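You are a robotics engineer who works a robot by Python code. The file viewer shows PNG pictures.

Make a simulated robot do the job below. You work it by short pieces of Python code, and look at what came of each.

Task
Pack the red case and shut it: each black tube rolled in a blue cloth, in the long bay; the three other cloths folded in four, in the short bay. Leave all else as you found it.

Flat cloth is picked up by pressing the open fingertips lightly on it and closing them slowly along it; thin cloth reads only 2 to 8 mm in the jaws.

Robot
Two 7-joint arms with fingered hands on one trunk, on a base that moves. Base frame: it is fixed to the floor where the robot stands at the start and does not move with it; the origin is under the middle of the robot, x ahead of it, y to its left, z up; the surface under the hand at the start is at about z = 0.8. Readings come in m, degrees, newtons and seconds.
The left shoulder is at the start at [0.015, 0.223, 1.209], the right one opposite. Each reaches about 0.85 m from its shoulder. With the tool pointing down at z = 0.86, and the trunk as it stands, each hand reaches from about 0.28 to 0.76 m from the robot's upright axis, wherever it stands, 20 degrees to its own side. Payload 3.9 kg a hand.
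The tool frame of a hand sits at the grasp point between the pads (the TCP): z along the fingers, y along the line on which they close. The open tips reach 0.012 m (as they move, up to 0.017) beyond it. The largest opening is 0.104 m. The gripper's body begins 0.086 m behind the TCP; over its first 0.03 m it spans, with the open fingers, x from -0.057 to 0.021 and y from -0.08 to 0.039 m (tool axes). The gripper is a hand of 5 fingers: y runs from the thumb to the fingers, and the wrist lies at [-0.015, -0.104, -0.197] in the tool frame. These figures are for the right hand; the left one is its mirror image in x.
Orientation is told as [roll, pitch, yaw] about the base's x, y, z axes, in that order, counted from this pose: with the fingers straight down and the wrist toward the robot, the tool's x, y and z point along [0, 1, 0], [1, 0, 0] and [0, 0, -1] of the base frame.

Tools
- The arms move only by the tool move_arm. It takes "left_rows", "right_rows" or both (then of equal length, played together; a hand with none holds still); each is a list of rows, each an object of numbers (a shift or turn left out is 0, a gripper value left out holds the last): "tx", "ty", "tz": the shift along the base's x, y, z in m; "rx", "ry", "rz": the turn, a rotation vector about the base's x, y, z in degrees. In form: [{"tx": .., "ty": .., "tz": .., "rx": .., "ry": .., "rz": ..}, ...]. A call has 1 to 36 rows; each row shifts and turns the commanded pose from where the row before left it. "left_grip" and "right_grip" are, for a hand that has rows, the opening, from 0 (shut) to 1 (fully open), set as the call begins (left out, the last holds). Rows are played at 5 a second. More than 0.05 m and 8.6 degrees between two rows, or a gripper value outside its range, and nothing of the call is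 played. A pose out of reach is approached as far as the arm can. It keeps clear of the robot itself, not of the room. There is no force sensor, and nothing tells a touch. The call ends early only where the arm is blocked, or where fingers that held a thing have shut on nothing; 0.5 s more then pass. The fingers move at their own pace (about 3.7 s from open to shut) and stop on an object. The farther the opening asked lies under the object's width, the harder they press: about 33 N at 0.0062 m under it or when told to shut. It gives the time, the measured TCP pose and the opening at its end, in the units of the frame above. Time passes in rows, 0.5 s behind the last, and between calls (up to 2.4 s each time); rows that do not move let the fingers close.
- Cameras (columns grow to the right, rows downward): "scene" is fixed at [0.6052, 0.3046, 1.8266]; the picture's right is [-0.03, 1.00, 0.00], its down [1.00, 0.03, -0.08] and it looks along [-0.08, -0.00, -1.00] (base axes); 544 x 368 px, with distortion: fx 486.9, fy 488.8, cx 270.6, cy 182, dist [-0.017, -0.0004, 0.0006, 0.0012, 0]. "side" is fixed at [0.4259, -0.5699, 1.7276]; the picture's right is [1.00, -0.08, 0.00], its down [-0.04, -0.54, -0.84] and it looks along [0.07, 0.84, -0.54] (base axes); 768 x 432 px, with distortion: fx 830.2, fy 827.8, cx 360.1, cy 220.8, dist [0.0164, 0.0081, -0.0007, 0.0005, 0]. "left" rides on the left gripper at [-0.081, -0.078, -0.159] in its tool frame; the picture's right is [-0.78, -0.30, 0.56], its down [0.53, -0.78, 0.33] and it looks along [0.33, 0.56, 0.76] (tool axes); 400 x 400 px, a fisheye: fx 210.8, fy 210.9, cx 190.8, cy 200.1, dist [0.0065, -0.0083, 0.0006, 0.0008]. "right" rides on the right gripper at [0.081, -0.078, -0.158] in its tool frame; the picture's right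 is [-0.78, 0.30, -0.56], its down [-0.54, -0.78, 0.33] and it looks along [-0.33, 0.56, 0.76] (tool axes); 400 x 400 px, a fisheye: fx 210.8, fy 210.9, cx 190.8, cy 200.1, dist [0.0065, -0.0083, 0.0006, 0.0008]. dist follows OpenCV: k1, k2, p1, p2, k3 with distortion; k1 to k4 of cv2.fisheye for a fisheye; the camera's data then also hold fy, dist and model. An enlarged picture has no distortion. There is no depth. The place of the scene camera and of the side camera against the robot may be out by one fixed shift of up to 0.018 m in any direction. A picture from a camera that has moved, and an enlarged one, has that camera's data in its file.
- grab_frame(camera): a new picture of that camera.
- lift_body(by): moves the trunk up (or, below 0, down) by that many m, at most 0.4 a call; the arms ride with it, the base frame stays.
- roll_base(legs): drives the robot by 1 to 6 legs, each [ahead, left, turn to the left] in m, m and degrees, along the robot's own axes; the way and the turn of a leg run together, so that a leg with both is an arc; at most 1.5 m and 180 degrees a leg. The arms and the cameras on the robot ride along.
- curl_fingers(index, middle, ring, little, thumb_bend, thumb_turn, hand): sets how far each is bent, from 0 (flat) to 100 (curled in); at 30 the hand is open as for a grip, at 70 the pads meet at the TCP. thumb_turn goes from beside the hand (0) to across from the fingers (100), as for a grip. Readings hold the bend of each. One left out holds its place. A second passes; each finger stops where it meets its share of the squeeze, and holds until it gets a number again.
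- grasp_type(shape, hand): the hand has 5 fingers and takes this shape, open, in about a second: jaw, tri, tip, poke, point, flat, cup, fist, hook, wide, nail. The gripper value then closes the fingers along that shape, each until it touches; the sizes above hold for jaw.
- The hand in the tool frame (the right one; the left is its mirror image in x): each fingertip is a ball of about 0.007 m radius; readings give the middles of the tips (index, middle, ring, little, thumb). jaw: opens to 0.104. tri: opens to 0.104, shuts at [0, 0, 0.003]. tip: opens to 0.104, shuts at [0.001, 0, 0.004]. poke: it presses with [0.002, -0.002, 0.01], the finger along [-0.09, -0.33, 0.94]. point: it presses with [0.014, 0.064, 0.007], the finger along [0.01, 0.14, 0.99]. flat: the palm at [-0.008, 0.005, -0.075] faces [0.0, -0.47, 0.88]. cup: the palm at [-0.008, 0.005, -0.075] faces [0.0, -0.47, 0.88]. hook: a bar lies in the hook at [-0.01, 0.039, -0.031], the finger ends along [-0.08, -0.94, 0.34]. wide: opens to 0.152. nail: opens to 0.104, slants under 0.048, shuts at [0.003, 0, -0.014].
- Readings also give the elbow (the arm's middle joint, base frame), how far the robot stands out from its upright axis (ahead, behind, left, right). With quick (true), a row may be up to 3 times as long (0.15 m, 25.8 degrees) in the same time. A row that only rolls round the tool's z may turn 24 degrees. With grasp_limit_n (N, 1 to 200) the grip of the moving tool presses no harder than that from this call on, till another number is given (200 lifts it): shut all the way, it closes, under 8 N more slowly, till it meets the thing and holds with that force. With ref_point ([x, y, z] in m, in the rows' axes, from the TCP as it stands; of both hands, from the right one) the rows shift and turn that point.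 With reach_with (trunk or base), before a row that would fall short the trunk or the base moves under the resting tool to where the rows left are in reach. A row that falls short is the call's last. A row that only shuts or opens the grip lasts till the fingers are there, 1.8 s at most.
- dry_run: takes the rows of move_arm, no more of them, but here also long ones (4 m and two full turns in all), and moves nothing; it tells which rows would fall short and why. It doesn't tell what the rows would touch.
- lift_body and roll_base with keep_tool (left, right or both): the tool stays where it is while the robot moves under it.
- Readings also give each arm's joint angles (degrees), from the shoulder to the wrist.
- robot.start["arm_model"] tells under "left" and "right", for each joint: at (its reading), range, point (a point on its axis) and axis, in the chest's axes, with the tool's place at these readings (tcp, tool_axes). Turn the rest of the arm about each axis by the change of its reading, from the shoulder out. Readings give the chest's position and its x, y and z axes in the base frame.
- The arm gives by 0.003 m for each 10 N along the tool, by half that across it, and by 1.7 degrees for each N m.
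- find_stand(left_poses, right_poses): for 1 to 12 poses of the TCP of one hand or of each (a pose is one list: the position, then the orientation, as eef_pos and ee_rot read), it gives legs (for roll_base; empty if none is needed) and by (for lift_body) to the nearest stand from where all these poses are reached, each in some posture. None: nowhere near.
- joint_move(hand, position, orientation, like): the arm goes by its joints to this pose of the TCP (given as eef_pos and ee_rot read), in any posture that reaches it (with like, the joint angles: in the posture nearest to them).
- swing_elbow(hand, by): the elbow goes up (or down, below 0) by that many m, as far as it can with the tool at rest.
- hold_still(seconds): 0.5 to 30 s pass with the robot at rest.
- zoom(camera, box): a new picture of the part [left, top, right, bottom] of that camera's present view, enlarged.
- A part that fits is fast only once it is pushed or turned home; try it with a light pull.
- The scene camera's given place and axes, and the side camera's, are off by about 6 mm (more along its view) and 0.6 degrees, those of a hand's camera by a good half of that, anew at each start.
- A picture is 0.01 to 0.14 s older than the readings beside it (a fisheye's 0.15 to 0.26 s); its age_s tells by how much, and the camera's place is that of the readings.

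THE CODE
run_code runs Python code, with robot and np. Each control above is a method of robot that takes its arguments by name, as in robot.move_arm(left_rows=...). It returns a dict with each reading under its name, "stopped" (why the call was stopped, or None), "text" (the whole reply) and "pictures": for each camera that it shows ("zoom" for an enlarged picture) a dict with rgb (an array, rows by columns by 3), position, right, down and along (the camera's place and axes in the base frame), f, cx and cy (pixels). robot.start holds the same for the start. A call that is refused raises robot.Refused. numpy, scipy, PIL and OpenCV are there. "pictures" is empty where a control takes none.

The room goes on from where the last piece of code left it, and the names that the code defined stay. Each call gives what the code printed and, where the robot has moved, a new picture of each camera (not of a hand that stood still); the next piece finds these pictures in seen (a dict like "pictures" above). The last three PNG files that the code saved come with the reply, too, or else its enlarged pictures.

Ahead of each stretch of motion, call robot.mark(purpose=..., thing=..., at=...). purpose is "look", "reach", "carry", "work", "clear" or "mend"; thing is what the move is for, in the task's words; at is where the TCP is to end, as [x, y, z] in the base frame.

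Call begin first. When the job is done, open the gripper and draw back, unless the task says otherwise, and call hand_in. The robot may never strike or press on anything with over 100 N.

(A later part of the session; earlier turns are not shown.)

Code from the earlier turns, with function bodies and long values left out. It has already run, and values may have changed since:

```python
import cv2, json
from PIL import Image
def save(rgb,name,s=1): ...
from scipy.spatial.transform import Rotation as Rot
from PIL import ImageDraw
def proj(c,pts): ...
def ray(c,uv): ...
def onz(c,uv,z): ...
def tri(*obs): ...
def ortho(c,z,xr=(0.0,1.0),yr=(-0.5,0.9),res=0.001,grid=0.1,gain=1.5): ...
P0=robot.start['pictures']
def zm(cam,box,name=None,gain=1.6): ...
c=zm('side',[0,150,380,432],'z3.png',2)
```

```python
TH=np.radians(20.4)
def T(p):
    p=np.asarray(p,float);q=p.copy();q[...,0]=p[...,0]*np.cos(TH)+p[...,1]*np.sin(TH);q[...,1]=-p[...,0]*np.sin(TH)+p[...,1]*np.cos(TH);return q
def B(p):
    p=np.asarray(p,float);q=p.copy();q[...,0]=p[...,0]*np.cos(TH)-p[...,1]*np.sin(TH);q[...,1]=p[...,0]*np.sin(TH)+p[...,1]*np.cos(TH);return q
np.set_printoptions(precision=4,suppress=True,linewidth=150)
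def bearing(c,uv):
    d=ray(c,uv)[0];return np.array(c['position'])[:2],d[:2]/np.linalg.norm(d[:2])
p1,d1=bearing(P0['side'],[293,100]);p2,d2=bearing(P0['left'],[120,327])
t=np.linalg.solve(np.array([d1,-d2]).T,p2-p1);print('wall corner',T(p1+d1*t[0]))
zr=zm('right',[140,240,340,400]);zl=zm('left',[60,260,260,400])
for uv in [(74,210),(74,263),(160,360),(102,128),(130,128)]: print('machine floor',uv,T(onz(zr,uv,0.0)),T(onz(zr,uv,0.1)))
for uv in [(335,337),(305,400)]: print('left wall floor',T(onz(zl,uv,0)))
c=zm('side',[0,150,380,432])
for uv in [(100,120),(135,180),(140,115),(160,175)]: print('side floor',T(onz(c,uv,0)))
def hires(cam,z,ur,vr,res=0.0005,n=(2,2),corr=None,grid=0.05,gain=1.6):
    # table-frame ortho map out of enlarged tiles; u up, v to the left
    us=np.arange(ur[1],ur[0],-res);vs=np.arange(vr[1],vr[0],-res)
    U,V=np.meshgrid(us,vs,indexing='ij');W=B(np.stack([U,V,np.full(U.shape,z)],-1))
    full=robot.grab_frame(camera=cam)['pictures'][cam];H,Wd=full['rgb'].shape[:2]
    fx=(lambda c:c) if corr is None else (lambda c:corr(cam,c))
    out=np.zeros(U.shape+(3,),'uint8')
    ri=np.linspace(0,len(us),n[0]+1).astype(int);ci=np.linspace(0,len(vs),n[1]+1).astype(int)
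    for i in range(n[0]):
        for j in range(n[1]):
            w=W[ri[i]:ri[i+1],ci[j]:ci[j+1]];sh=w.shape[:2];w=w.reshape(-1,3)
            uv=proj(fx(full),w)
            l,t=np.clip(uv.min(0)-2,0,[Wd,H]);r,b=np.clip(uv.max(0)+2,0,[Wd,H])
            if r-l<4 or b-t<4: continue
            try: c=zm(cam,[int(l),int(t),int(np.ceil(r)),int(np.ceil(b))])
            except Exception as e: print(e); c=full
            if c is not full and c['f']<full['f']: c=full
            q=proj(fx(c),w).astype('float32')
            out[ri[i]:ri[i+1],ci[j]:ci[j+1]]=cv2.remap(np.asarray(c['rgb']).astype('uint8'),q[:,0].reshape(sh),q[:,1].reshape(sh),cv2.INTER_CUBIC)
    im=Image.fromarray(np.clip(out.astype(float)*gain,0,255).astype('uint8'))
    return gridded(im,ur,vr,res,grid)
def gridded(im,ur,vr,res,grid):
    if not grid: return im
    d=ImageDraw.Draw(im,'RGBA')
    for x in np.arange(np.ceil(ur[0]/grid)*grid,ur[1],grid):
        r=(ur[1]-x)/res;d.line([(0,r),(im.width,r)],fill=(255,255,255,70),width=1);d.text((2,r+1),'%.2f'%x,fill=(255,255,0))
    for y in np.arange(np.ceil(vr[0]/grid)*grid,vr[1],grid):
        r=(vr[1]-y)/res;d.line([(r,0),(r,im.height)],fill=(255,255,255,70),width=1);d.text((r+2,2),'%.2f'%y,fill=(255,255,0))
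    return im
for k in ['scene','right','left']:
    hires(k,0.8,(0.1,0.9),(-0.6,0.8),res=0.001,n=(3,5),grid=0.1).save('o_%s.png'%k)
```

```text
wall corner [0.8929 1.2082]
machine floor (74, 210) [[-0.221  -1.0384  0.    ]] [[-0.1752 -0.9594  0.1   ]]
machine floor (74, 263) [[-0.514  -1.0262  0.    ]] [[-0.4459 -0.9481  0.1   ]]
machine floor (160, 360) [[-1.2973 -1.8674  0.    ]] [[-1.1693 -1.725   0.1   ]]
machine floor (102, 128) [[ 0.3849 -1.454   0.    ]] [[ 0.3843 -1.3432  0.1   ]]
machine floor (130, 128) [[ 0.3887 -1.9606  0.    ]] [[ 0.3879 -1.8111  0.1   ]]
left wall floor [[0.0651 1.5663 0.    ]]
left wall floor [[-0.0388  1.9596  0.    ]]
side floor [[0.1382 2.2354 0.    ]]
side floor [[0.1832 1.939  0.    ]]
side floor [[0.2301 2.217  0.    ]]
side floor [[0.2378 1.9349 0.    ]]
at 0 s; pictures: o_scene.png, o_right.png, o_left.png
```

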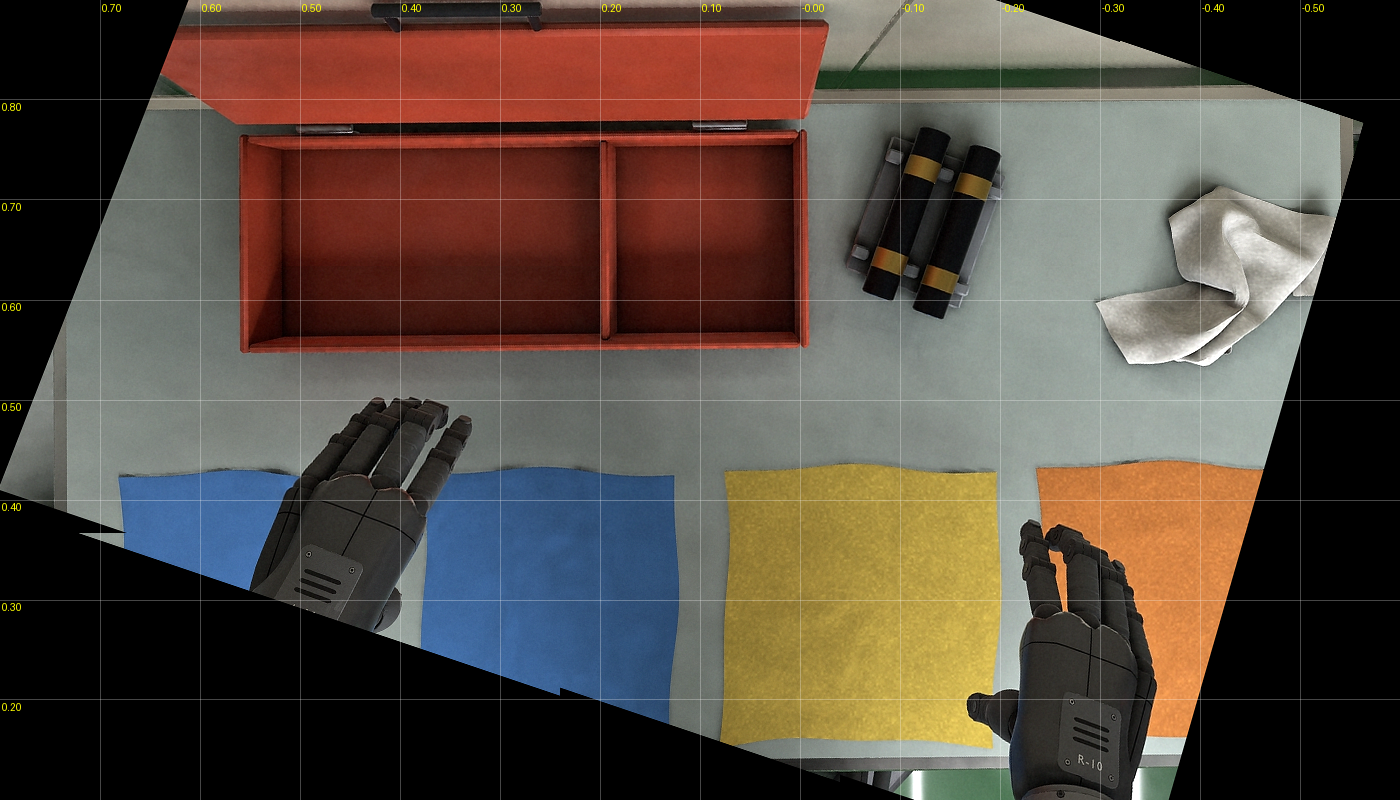

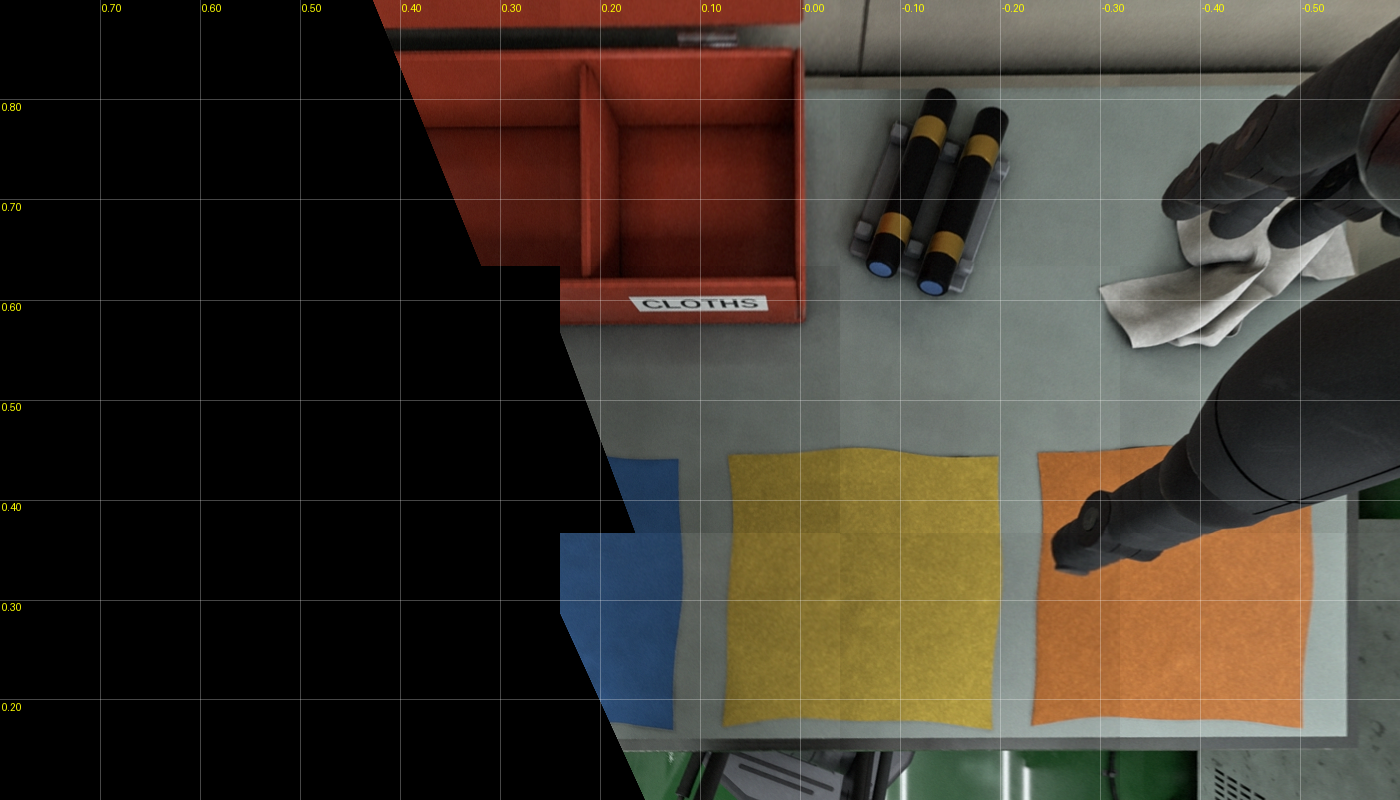

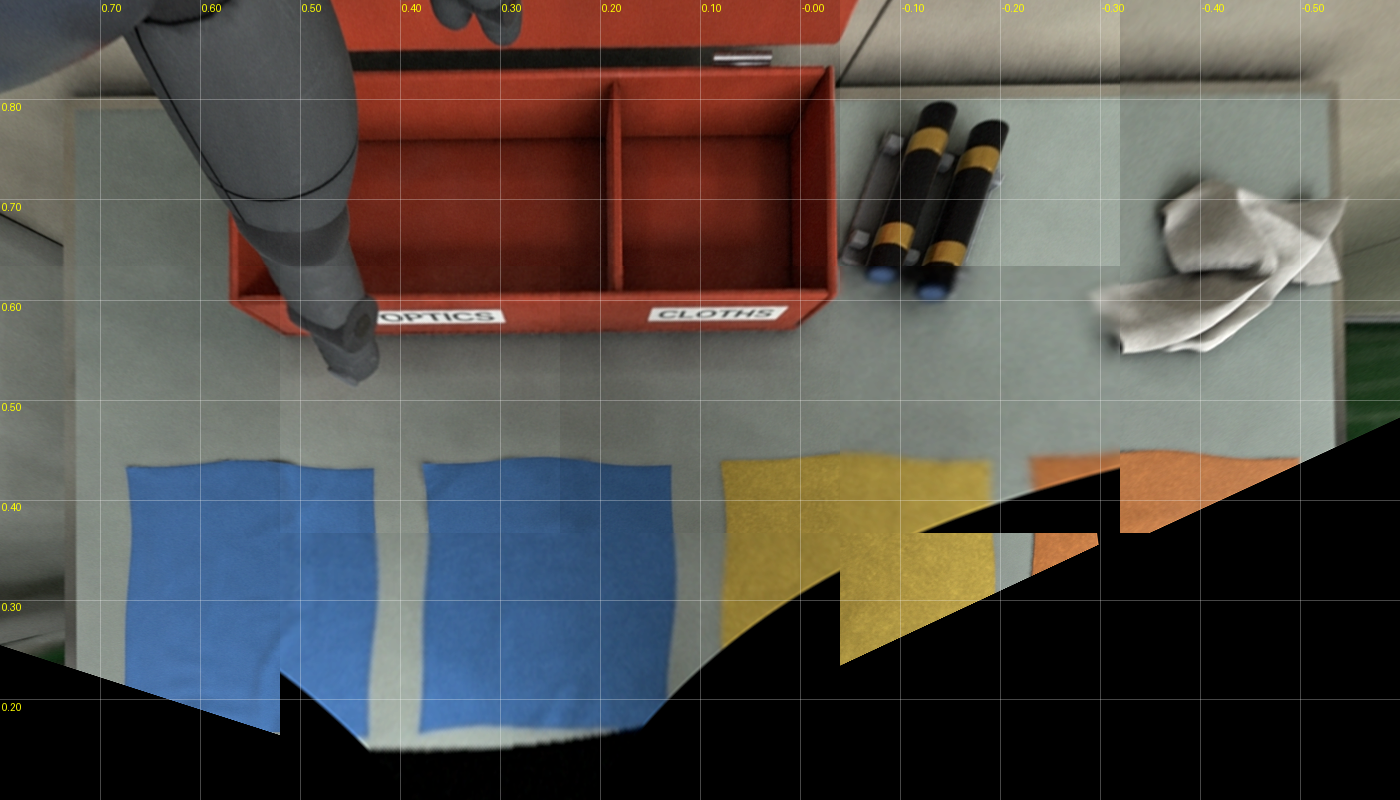

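```python
R0=np.array([[0,1,0],[1,0,0],[0,0,-1.]]).T
def Rtool(rpy): return Rot.from_euler('xyz',rpy,degrees=True).as_matrix()@R0
def tips(st,h): return np.array(st[h+'_eef_pos'])+np.array(st[h+'_fingertips'])@Rtool(st[h+'_ee_rot']).T
st=robot.start
def view(cam,pts,half=0.06,marks=None,s=2,corr=None,gain=2.0,rad=0.007):
    full=robot.grab_frame(camera=cam)['pictures'][cam];H,W=full['rgb'].shape[:2]
    fx=(lambda c:c) if corr is None else (lambda c:corr(cam,c))
    ctr=np.mean(np.atleast_2d(pts),0);uv=proj(fx(full),ctr)[0];r=full['f']*half/np.linalg.norm(ctr-full['position'])
    box=[int(max(0,uv[0]-r)),int(max(0,uv[1]-r)),int(min(W,uv[0]+r)),int(min(H,uv[1]+r))]
    c=fx(zm(cam,box))
    im=Image.fromarray(np.clip(c['rgb'].astype(float)*gain,0,255).astype('uint8'));im=im.resize((int(im.width*s),int(im.height*s)),Image.LANCZOS)
    d=ImageDraw.Draw(im)
    if marks is not None:
        for p in np.atleast_2d(marks):
            q=(proj(c,p)[0]+.5)*s-.5;rr=s*c['f']*rad/np.dot(p-c['position'],c['along'])
            d.ellipse([q[0]-rr,q[1]-rr,q[0]+rr,q[1]+rr],outline=(0,255,0))
    return im,c
def hcat(ims):
    H=max(i.height for i in ims);o=Image.new('RGB',(sum(i.width for i in ims),H));x=0
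    for i in ims:o.paste(i,(x,0));x+=i.width
    return o
def vcat(ims):
    W=max(i.width for i in ims);o=Image.new('RGB',(W,sum(i.height for i in ims)));x=0
    for i in ims:o.paste(i,(0,x));x+=i.height
    return o
tl,tr=tips(st,'left'),tips(st,'right')
a=[view('side',t,0.07,t,s=1.2) for t in (tl,tr)]
b=[view('scene',t,0.07,t,s=1.6) for t in (tl,tr)]
vcat([hcat([x[0] for x in a]),hcat([x[0] for x in b])]).save('a.png')
e=[view(h,t,0.075,t,s=2) for h,t in (('left',tl),('right',tr))]
hcat([x[0] for x in e]).save('b.png')
hires('side',0.8,(0.1,0.9),(-0.6,0.8),res=0.001,n=(3,5),grid=0.1).save('o_side.png')
```

```text
at 0 s; pictures: a.png, b.png, o_side.png
```

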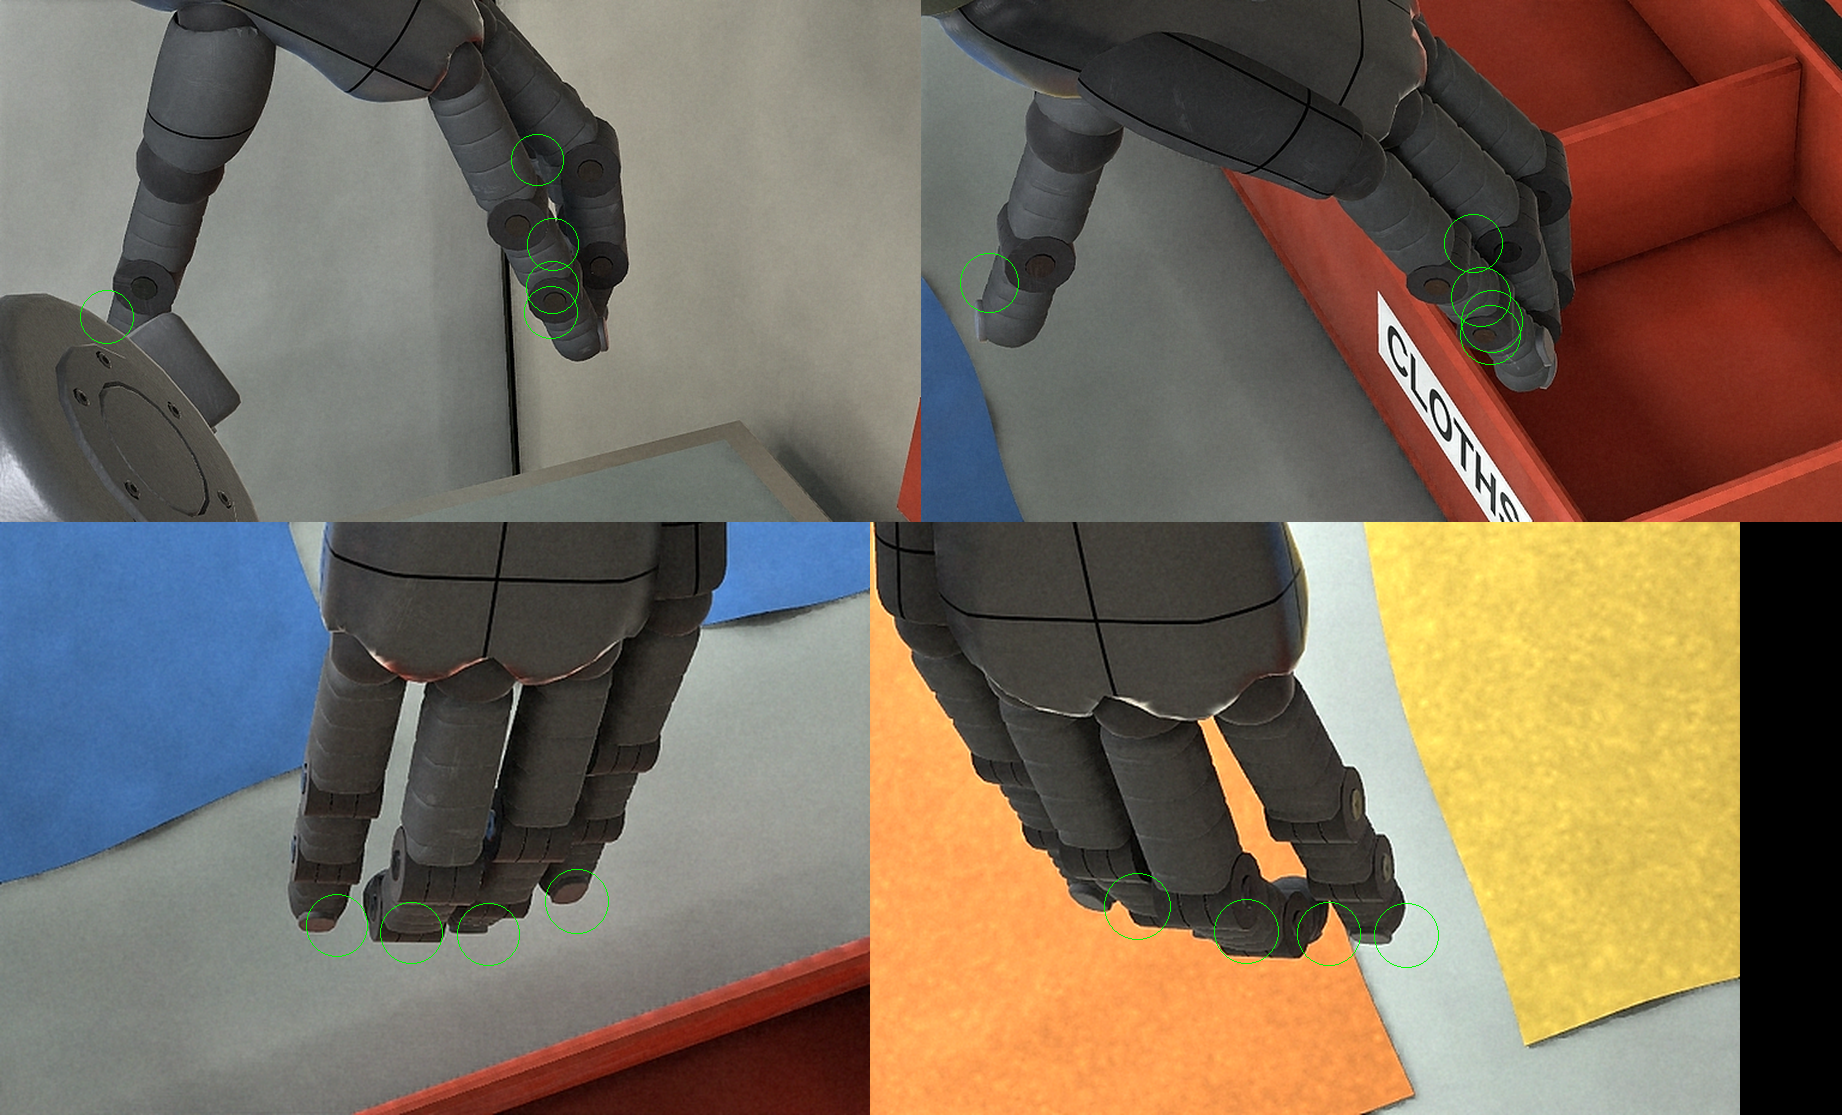

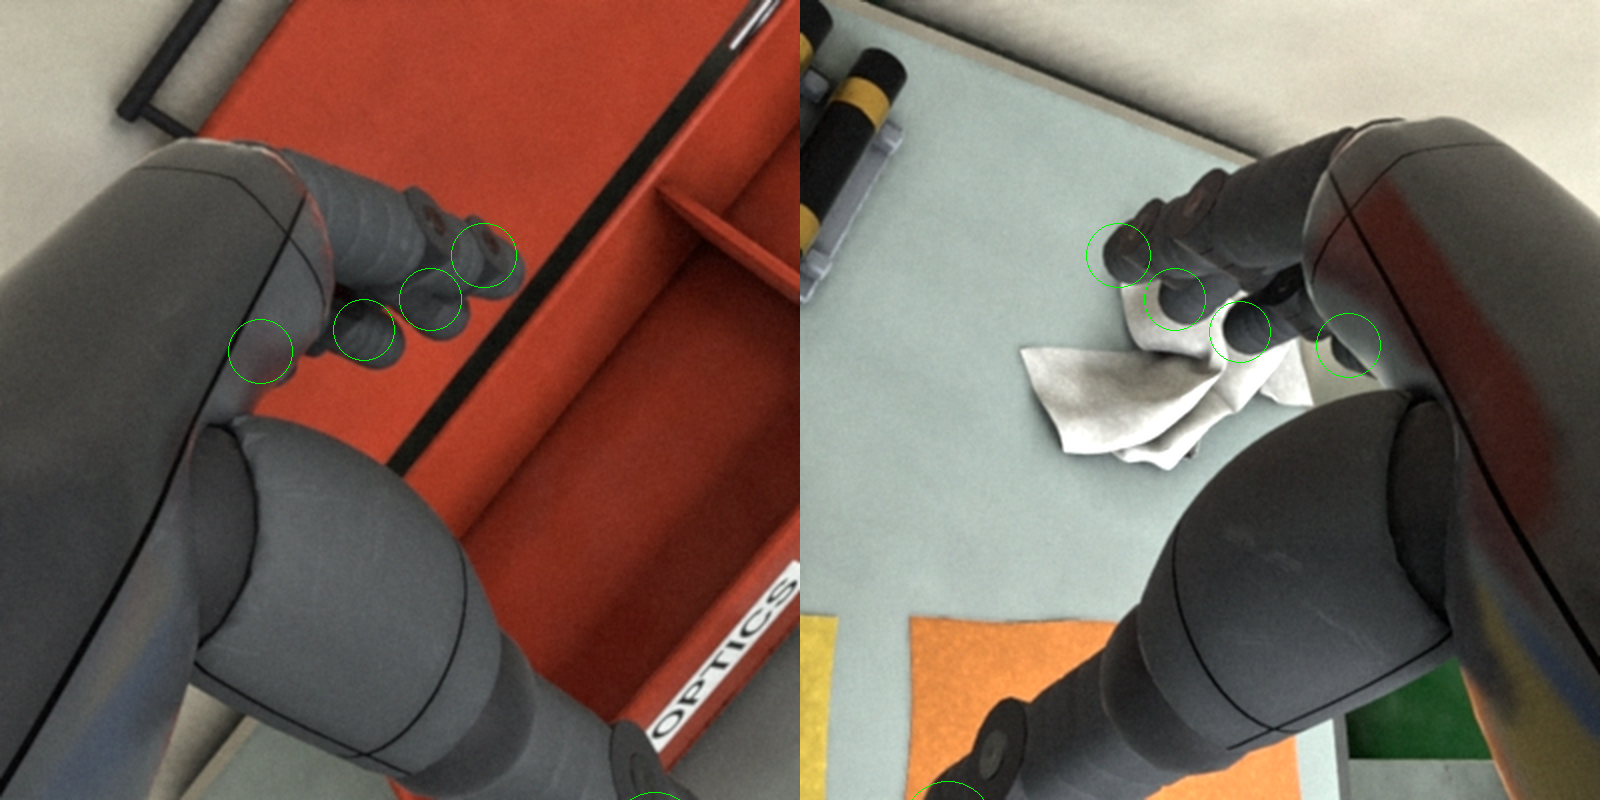

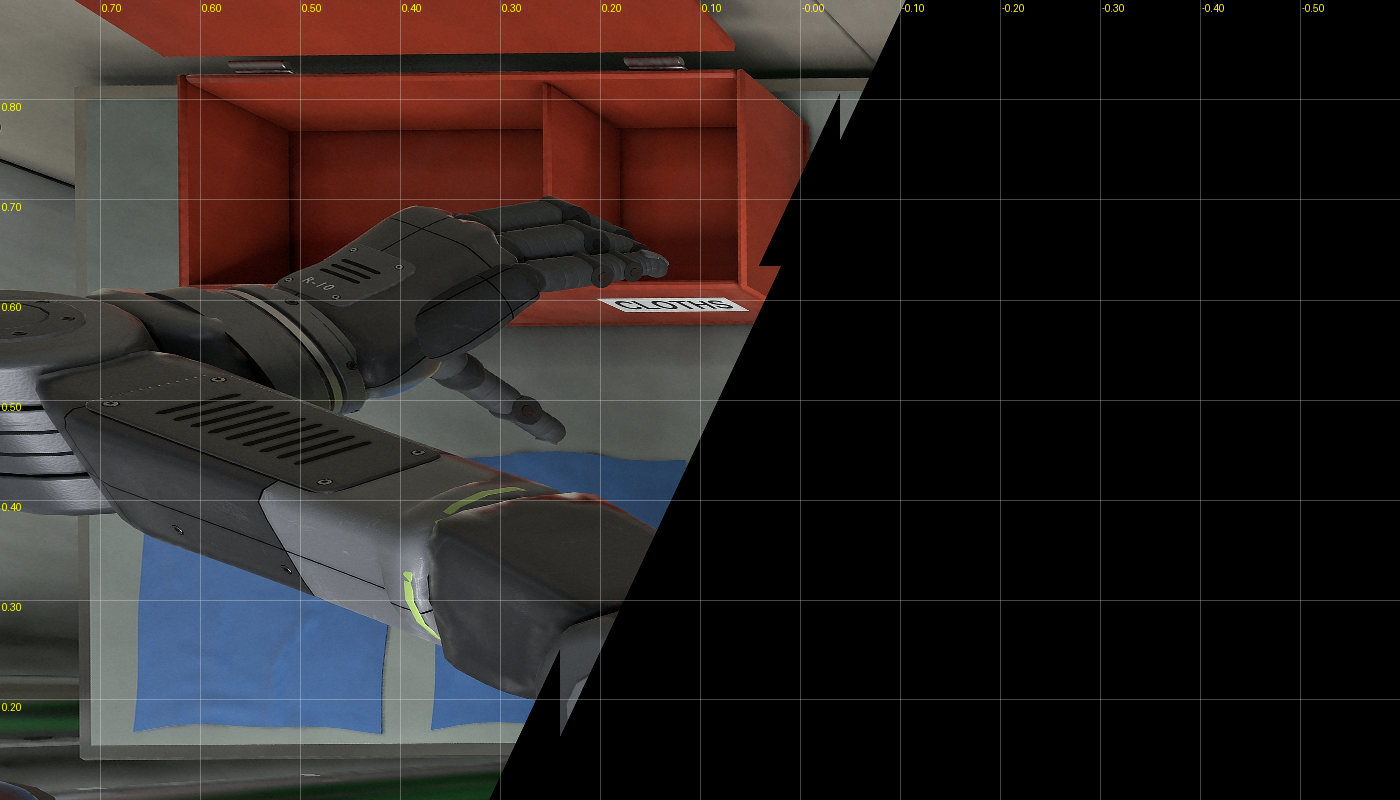

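```python
from scipy.optimize import least_squares
CAMS=['scene','side','left','right']
CORR={k:np.zeros(6) for k in CAMS}
def applyc(c,x):
    R=np.array([c['right'],c['down'],c['along']],float)
    U,_,Vt=np.linalg.svd(R);R=U@Vt
    o=dict(c);o['position']=np.array(c['position'])+x[:3]@R
    R2=Rot.from_rotvec(x[3:]).as_matrix()@R
    o['right'],o['down'],o['along']=R2;return o
def corr(cam,c): return applyc(c,CORR[cam])
def light(c): return {k:v for k,v in c.items() if k!='rgb'}
OBS=[]  # (cam, camdict, uv, name or fixed xyz, sigma_m)
def addo(cam,name,col,row,sig=0.001):
    w=B([0.9-row*0.001,0.8-col*0.001,0.8]);c=light(P0[cam]);OBS.append((cam,c,proj(c,w)[0],name,sig))
for cam,L in {'scene':dict(tyFL=(724,471),tyFR=(997,472),tyNR=(992,749),tb1FR=(674,476),tb2FL=(119,476),toFL=(1036,467),w=(1095,302),cFL=(241,351),cFR=(808,346),cBR=(806,131),cBL=(241,135),ttBR=(1340,116)),
 'right':dict(tyFL=(727,455),tyFR=(998,456),tyNL=(722,726),tyNR=(992,728),tb1FR=(678,459),tb1NR=(673,729),toFL=(1037,452),toNL=(1031,726),toNR=(1303,727),w=(1100,287),cBR=(803,49),cFR=(805,279)),
 'left':dict(tyFL=(721,461),tyFR=(992,460),tb1FR=(671,465),tb1FL=(422,462),tb1NL=(419,733),tb2FL=(127,466),tb2FR=(374,468),toFL=(1030,456),cBR=(834,67),cFR=(838,295),cFL=(229,302),ttBL=(76,109)),
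 'side':dict(tb2NL=(133,732),tb2NR=(382,734),tb1NL=(431,730),cBL=(179,75),cBR=(743,69),cFR=(747,286),ttBL=(86,98))}.items():
    for n,(cc,rr) in L.items():
        if n!='ttBR': addo(cam,n,cc,rr,0.002 if n[0]=='c' else 0.001)
def addt(cam,c,px,s,p,sig=0.0015): OBS.append((cam,light(c),(np.array(px)+.5)/s-.5,np.array(p),sig))
addt('side',a[0][1],(580,336),1.2,tl[0]);addt('side',a[1][1],(605,362),1.2,tr[3]);addt('side',a[1][1],(91,318),1.2,tr[4])
addt('scene',b[0][1],(320,381),1.6,tl[0]);addt('scene',b[0][1],(572,354),1.6,tl[3]);addt('scene',b[1][1],(505,390),1.6,tr[0]);addt('scene',b[1][1],(225,358),1.6,tr[3])
for px,i in (((496,270),0),((442,313),1),((376,341),2)): addt('left',e[0][1],px,2,tl[i])
for px,i in (((330,255),0),((386,298),1),((450,327),2)): addt('right',e[1][1],px,2,tr[i])
def bundle(zprior=(0.8,0.02)):
    names=sorted({o[3] for o in OBS if isinstance(o[3],str)})
    x0=[np.concatenate([CORR[k] for k in CAMS]),[0.8]]
    for n in names:
        o=[o for o in OBS if isinstance(o[3],str) and o[3]==n][0];x0.append(onz(o[1],o[2],0.8 if n[0]=='t' else 0.85)[0])
    x0=np.concatenate(x0)
    def res(x):
        r=[];zt=x[24];pts={n:x[25+3*i:28+3*i] for i,n in enumerate(names)}
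        for cam,c,uv,n,sig in OBS:
            i=CAMS.index(cam);cc=applyc(c,x[6*i:6*i+6]);p=pts[n] if isinstance(n,str) else n
            d=ray(cc,uv)[0];v=p-cc['position'];r+=list((v-d*(v@d))/sig)
        for i,k in enumerate(CAMS):
            sp,sr=(0.012,0.007) if i<2 else (0.0025,0.004)
            r+=list(x[6*i:6*i+3]/sp)+list(x[6*i+3:6*i+6]/sr)
        for n in names:
            if n[0]=='t': r.append((pts[n][2]-zt-(0.002 if n[1]!='t' else 0))/0.001)
        r.append((zt-zprior[0])/zprior[1])
        return np.array(r)
    s=least_squares(res,x0,loss='soft_l1')
    cov=np.linalg.inv(s.jac.T@s.jac)
    for i,k in enumerate(CAMS): CORR[k]=s.x[6*i:6*i+6];print(k,CORR[k][:3],np.degrees(CORR[k][3:]))
    print('table z',s.x[24],np.sqrt(cov[24,24]),'rms',np.sqrt(np.mean(s.fun**2)))
    return {n:s.x[25+3*i:28+3*i] for i,n in enumerate(names)},s.x[24]
pts,ZT=bundle()
for n,p in pts.items(): print(n,T(p))
```

```text
scene [ 0.0041 -0.0054  0.0062] [ 0.8404 -0.0484  0.0606]
side [-0.005  -0.0062  0.0132] [ 0.0025  0.1552 -0.0148]
left [-0.0018 -0.0026 -0.0021] [-0.0657  0.1091 -0.1021]
right [-0.0014  0.0006 -0.0031] [0.0303 0.3747 0.1577]
table z 0.7996848084427911 0.0030986350733188447 rms 0.3506050255610684
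cBL [0.7658 0.5194 0.8823]
cBR [0.7697 0.0037 0.8839]
cFL [0.569  0.5165 0.8857]
cFR [0.5748 0.0013 0.8847]
tb1FL [0.4404 0.3782 0.8017]
tb1FR [0.437  0.1276 0.8016]
tb1NL [0.1683 0.3815 0.8016]
tb1NR [0.1665 0.1315 0.8017]
tb2FL [0.4368 0.6749 0.8017]
tb2FR [0.4345 0.4265 0.8017]
tb2NL [0.1654 0.6788 0.8017]
tb2NR [0.1639 0.4303 0.8017]
toFL [ 0.4455 -0.2313  0.8017]
toNL [ 0.1717 -0.2265  0.8017]
toNR [ 0.1723 -0.4968  0.8017]
ttBL [0.798  0.7284 0.7997]
tyFL [0.4413 0.078  0.8016]
tyFR [ 0.4412 -0.1926  0.8019]
tyNL [0.1698 0.0824 0.8017]
tyNR [ 0.169  -0.1873  0.8018]
w [ 0.6089 -0.2907  0.8035]
at 0 s; pictures: none, as the robot has not moved
```

```python
TH0=TH
def ob(cam,col,row):
    w=np.array([0.9-row*0.001,0.8-col*0.001,0.8]);w=np.array([w[0]*np.cos(TH0)-w[1]*np.sin(TH0),w[0]*np.sin(TH0)+w[1]*np.cos(TH0),0.8])
    return corr(cam,P0[cam]),proj(P0[cam],w)[0]
TH=np.radians(20.9);YAW=20.9
for n,p in pts.items(): print(n,T(p))
print('lens1',tri(ob('right',880,269),ob('left',880,274),ob('scene',878,296)))
print('lens2',tri(ob('right',931,288),ob('left',931,293),ob('scene',928,314)))
tc=np.array([0.69,0.115,0.825])
v1=view('scene',tc,0.11,corr=corr,s=1.8);v2=view('right',tc,0.12,corr=corr,s=2);v3=view('left',tc,0.12,corr=corr,s=2)
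hcat([v1[0],v2[0],v3[0]]).save('a.png')
wc=B([0.62,-0.43,0.82])
w1=view('scene',wc,0.13,corr=corr,s=1.8,gain=1.2);w2=view('right',wc,0.16,corr=corr,s=2,gain=1.2);w3=view('left',wc,0.16,corr=corr,s=2,gain=1.2)
hcat([w1[0],w2[0],w3[0]]).save('b.png')
hires('scene',0.825,(0.55,0.8),(-0.28,0.02),res=0.0003,n=(2,2),corr=corr,grid=0.02).save('c.png')
```

```text
cBL [0.7703 0.5127 0.8823]
cBR [ 0.7697 -0.0031  0.8839]
cFL [0.5735 0.5115 0.8857]
cFR [ 0.5747 -0.0037  0.8847]
tb1FL [0.4437 0.3744 0.8017]
tb1FR [0.4381 0.1238 0.8016]
tb1NL [0.1716 0.38   0.8016]
tb1NR [0.1677 0.1301 0.8017]
tb2FL [0.4427 0.671  0.8017]
tb2FR [0.4382 0.4227 0.8017]
tb2NL [0.1713 0.6773 0.8017]
tb2NR [0.1677 0.4289 0.8017]
toFL [ 0.4435 -0.2352  0.8017]
toNL [ 0.1697 -0.228   0.8017]
toNR [ 0.1679 -0.4983  0.8017]
ttBL [0.8043 0.7214 0.7997]
tyFL [0.442  0.0742 0.8016]
tyFR [ 0.4395 -0.1964  0.8019]
tyNL [0.1706 0.0809 0.8017]
tyNR [ 0.1673 -0.1887  0.8018]
w [ 0.6063 -0.296   0.8035]
lens1 (array([0.6031, 0.149 , 0.823 ]), [0.0007, 0.0022, 0.0017])
lens2 (array([0.6036, 0.0968, 0.8223]), [0.0006, 0.0017, 0.0012])
at 0 s; pictures: c.png
```

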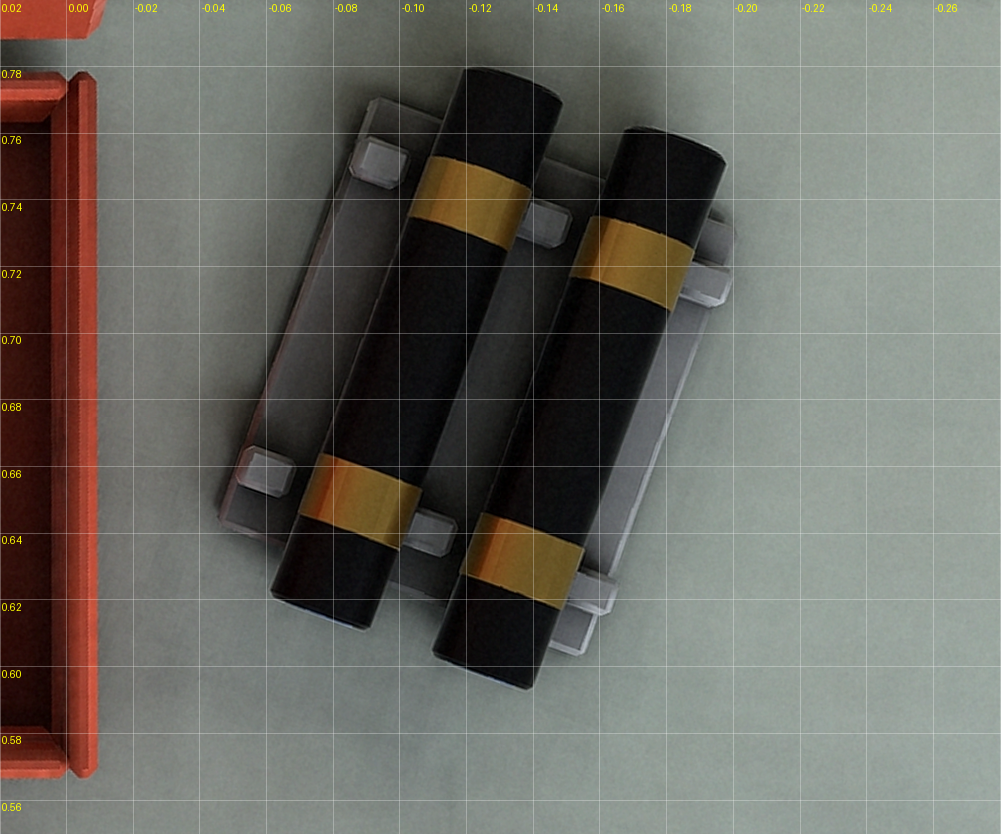

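View /workdir/runs/start0/a.png

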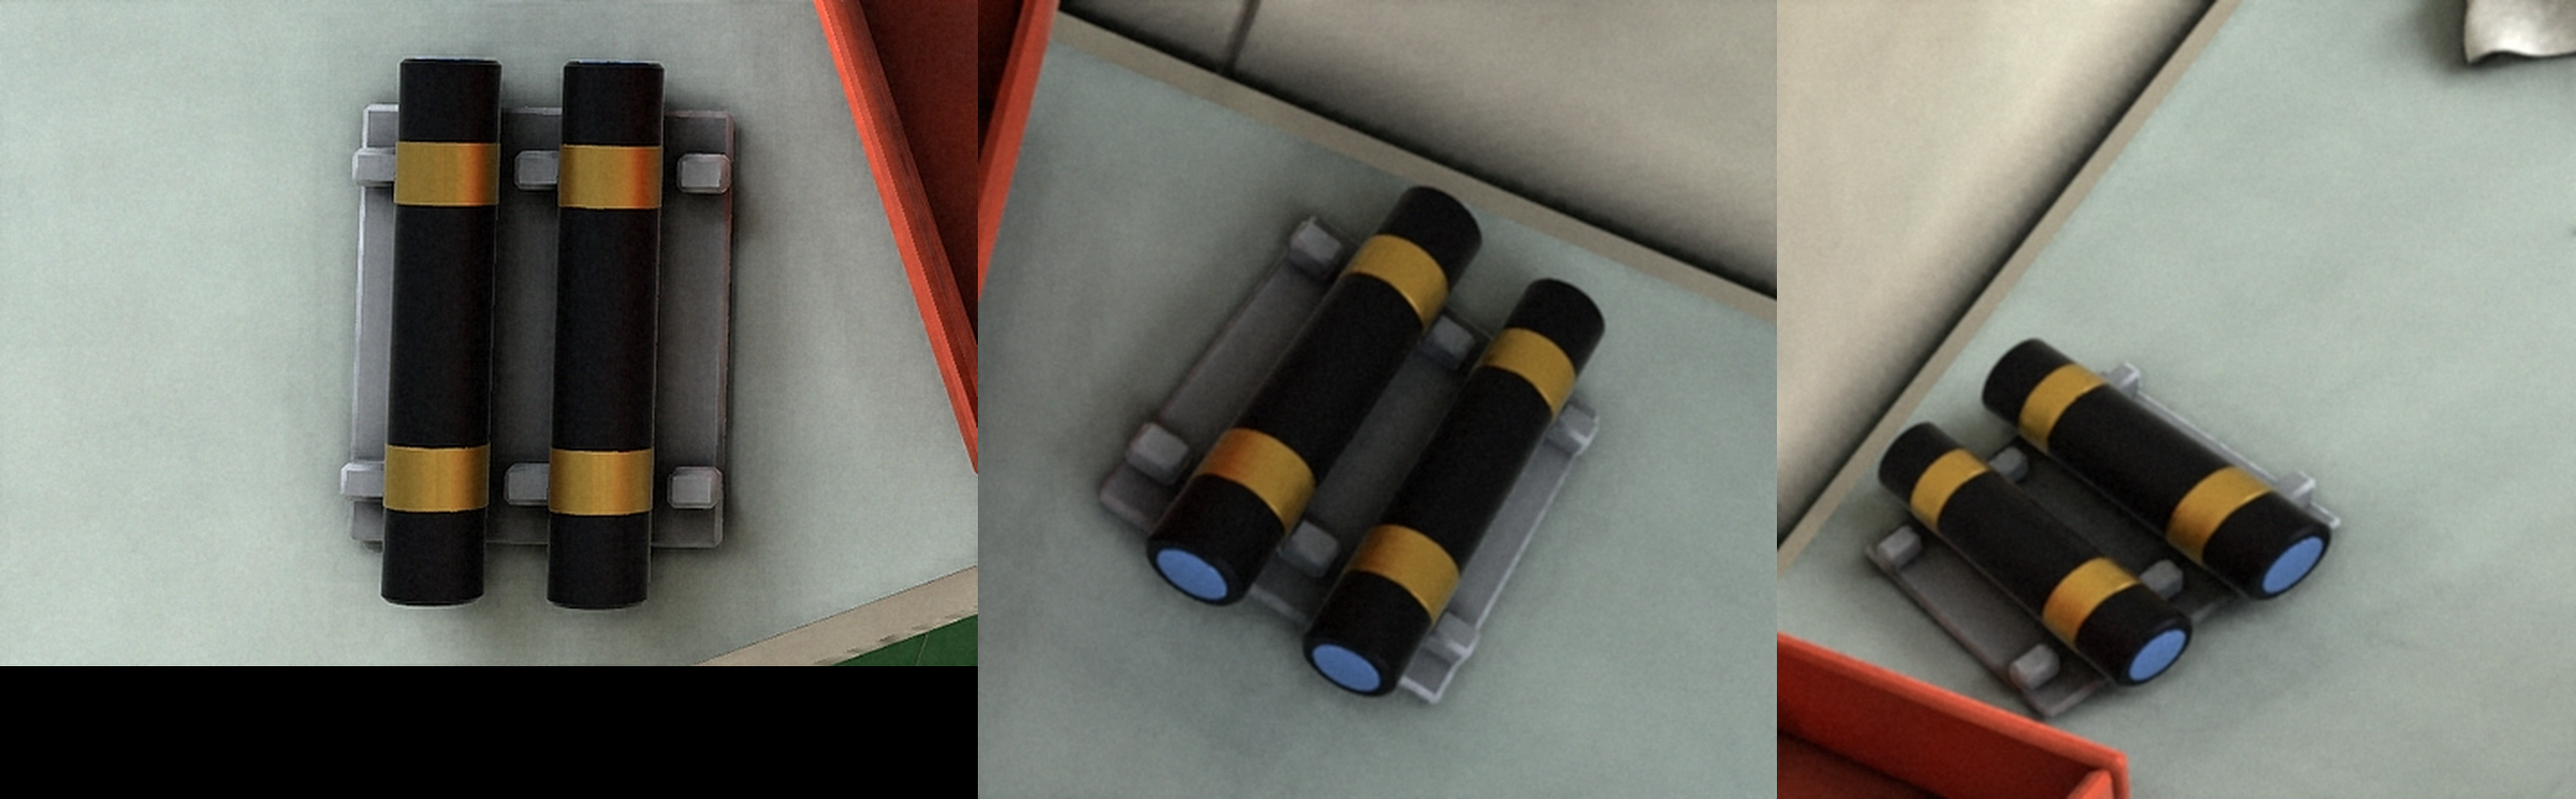

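View /workdir/runs/start0/b.png

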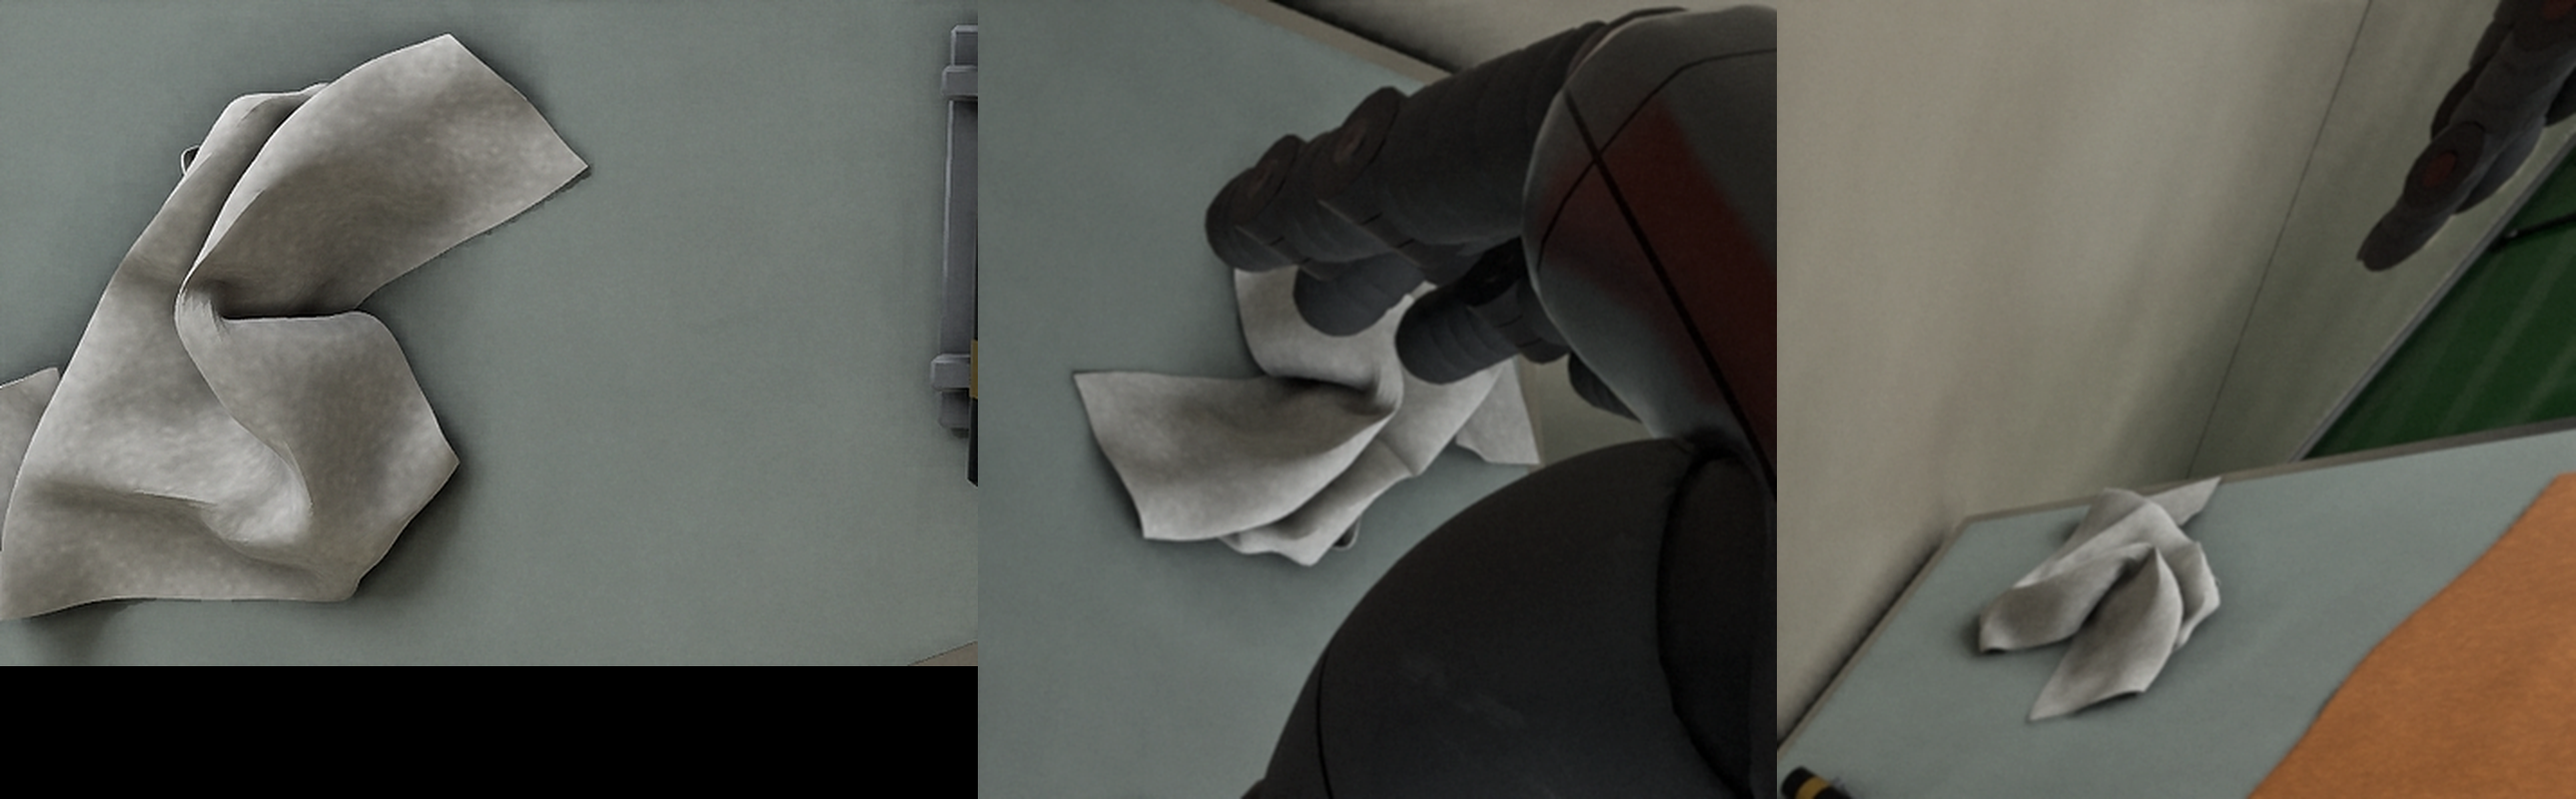

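```python
c1=zm('right',[20,330,150,400]);c2=zm('side',[0,180,140,432]);c3=zm('scene',[20,0,170,60])
def I(c,s=1,g=2): 
    im=Image.fromarray(np.clip(c['rgb'].astype(float)*g,0,255).astype('uint8'));return im.resize((int(im.width*s),int(im.height*s)),Image.LANCZOS)
hcat([I(c1,1.5),I(c2,1),I(c3,1)]).save('a.png')
def fs(l=None,r=None):
    k={}
    if l is not None:k['left_poses']=[list(map(float,p)) for p in l]
    if r is not None:k['right_poses']=[list(map(float,p)) for p in r]
    o=robot.find_stand(**k);return o['text']
print(fs(r=[[0.688,0.150,0.826,0,0,90]]))
print(fs(l=[[0.688,0.098,0.826,0,0,-90]]))
print(fs(l=[[0.688,0.098,0.826,0,0,-90]],r=[[0.688,0.150,0.826,0,0,90]]))
o=robot.dry_run(right_rows=[dict(tx=0.254,ty=0.104,tz=-0.22,rz=90),dict(tz=-0.104)]);print(o['text'])
o=robot.dry_run(left_rows=[dict(tx=0.316,ty=-0.332,tz=-0.22,rz=-90),dict(tz=-0.118)]);print(o['text'])
print([x for x in dir(robot) if not x.startswith('_')])
```

```text
legs: [[0.15, 0.075, 0.0], [0.0, 0.0, 30.0]]
by: 0.0
legs: [[0.0, 0.0, -60.0]]
by: -0.1
legs: None
by: None
right hand would fall short: row 1, 2 (row 1: joint 7 at its end (1 is at the shoulder); short by 0.152 m and 39.0 degrees; no clear posture reaches the last pose from here; it does with the base 0.1 m ahead and 0.0 to the left and the trunk moved by -0.3; with reach_with the robot looks for a place from which the rows are in reach)
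right fingertips at the last pose, as now bent (base frame): [[0.681, 0.207, 0.823], [0.698, 0.208, 0.822], [0.715, 0.208, 0.826], [0.73, 0.206, 0.845], [0.687, 0.09, 0.824]]
left hand would fall short: row 1, 2 (row 1: the arm is stretched; short by 0.062 m and 11.0 degrees; the last pose is in reach with the trunk moved by -0.2 m; with reach_with the robot looks for a place from which the rows are in reach)
left fingertips at the last pose, as now bent (base frame): [[0.682, 0.039, 0.825], [0.699, 0.038, 0.824], [0.716, 0.037, 0.828], [0.731, 0.04, 0.847], [0.688, 0.156, 0.826]]
['Refused', 'start']
at 0 s; pictures: scene, side, a.png
```

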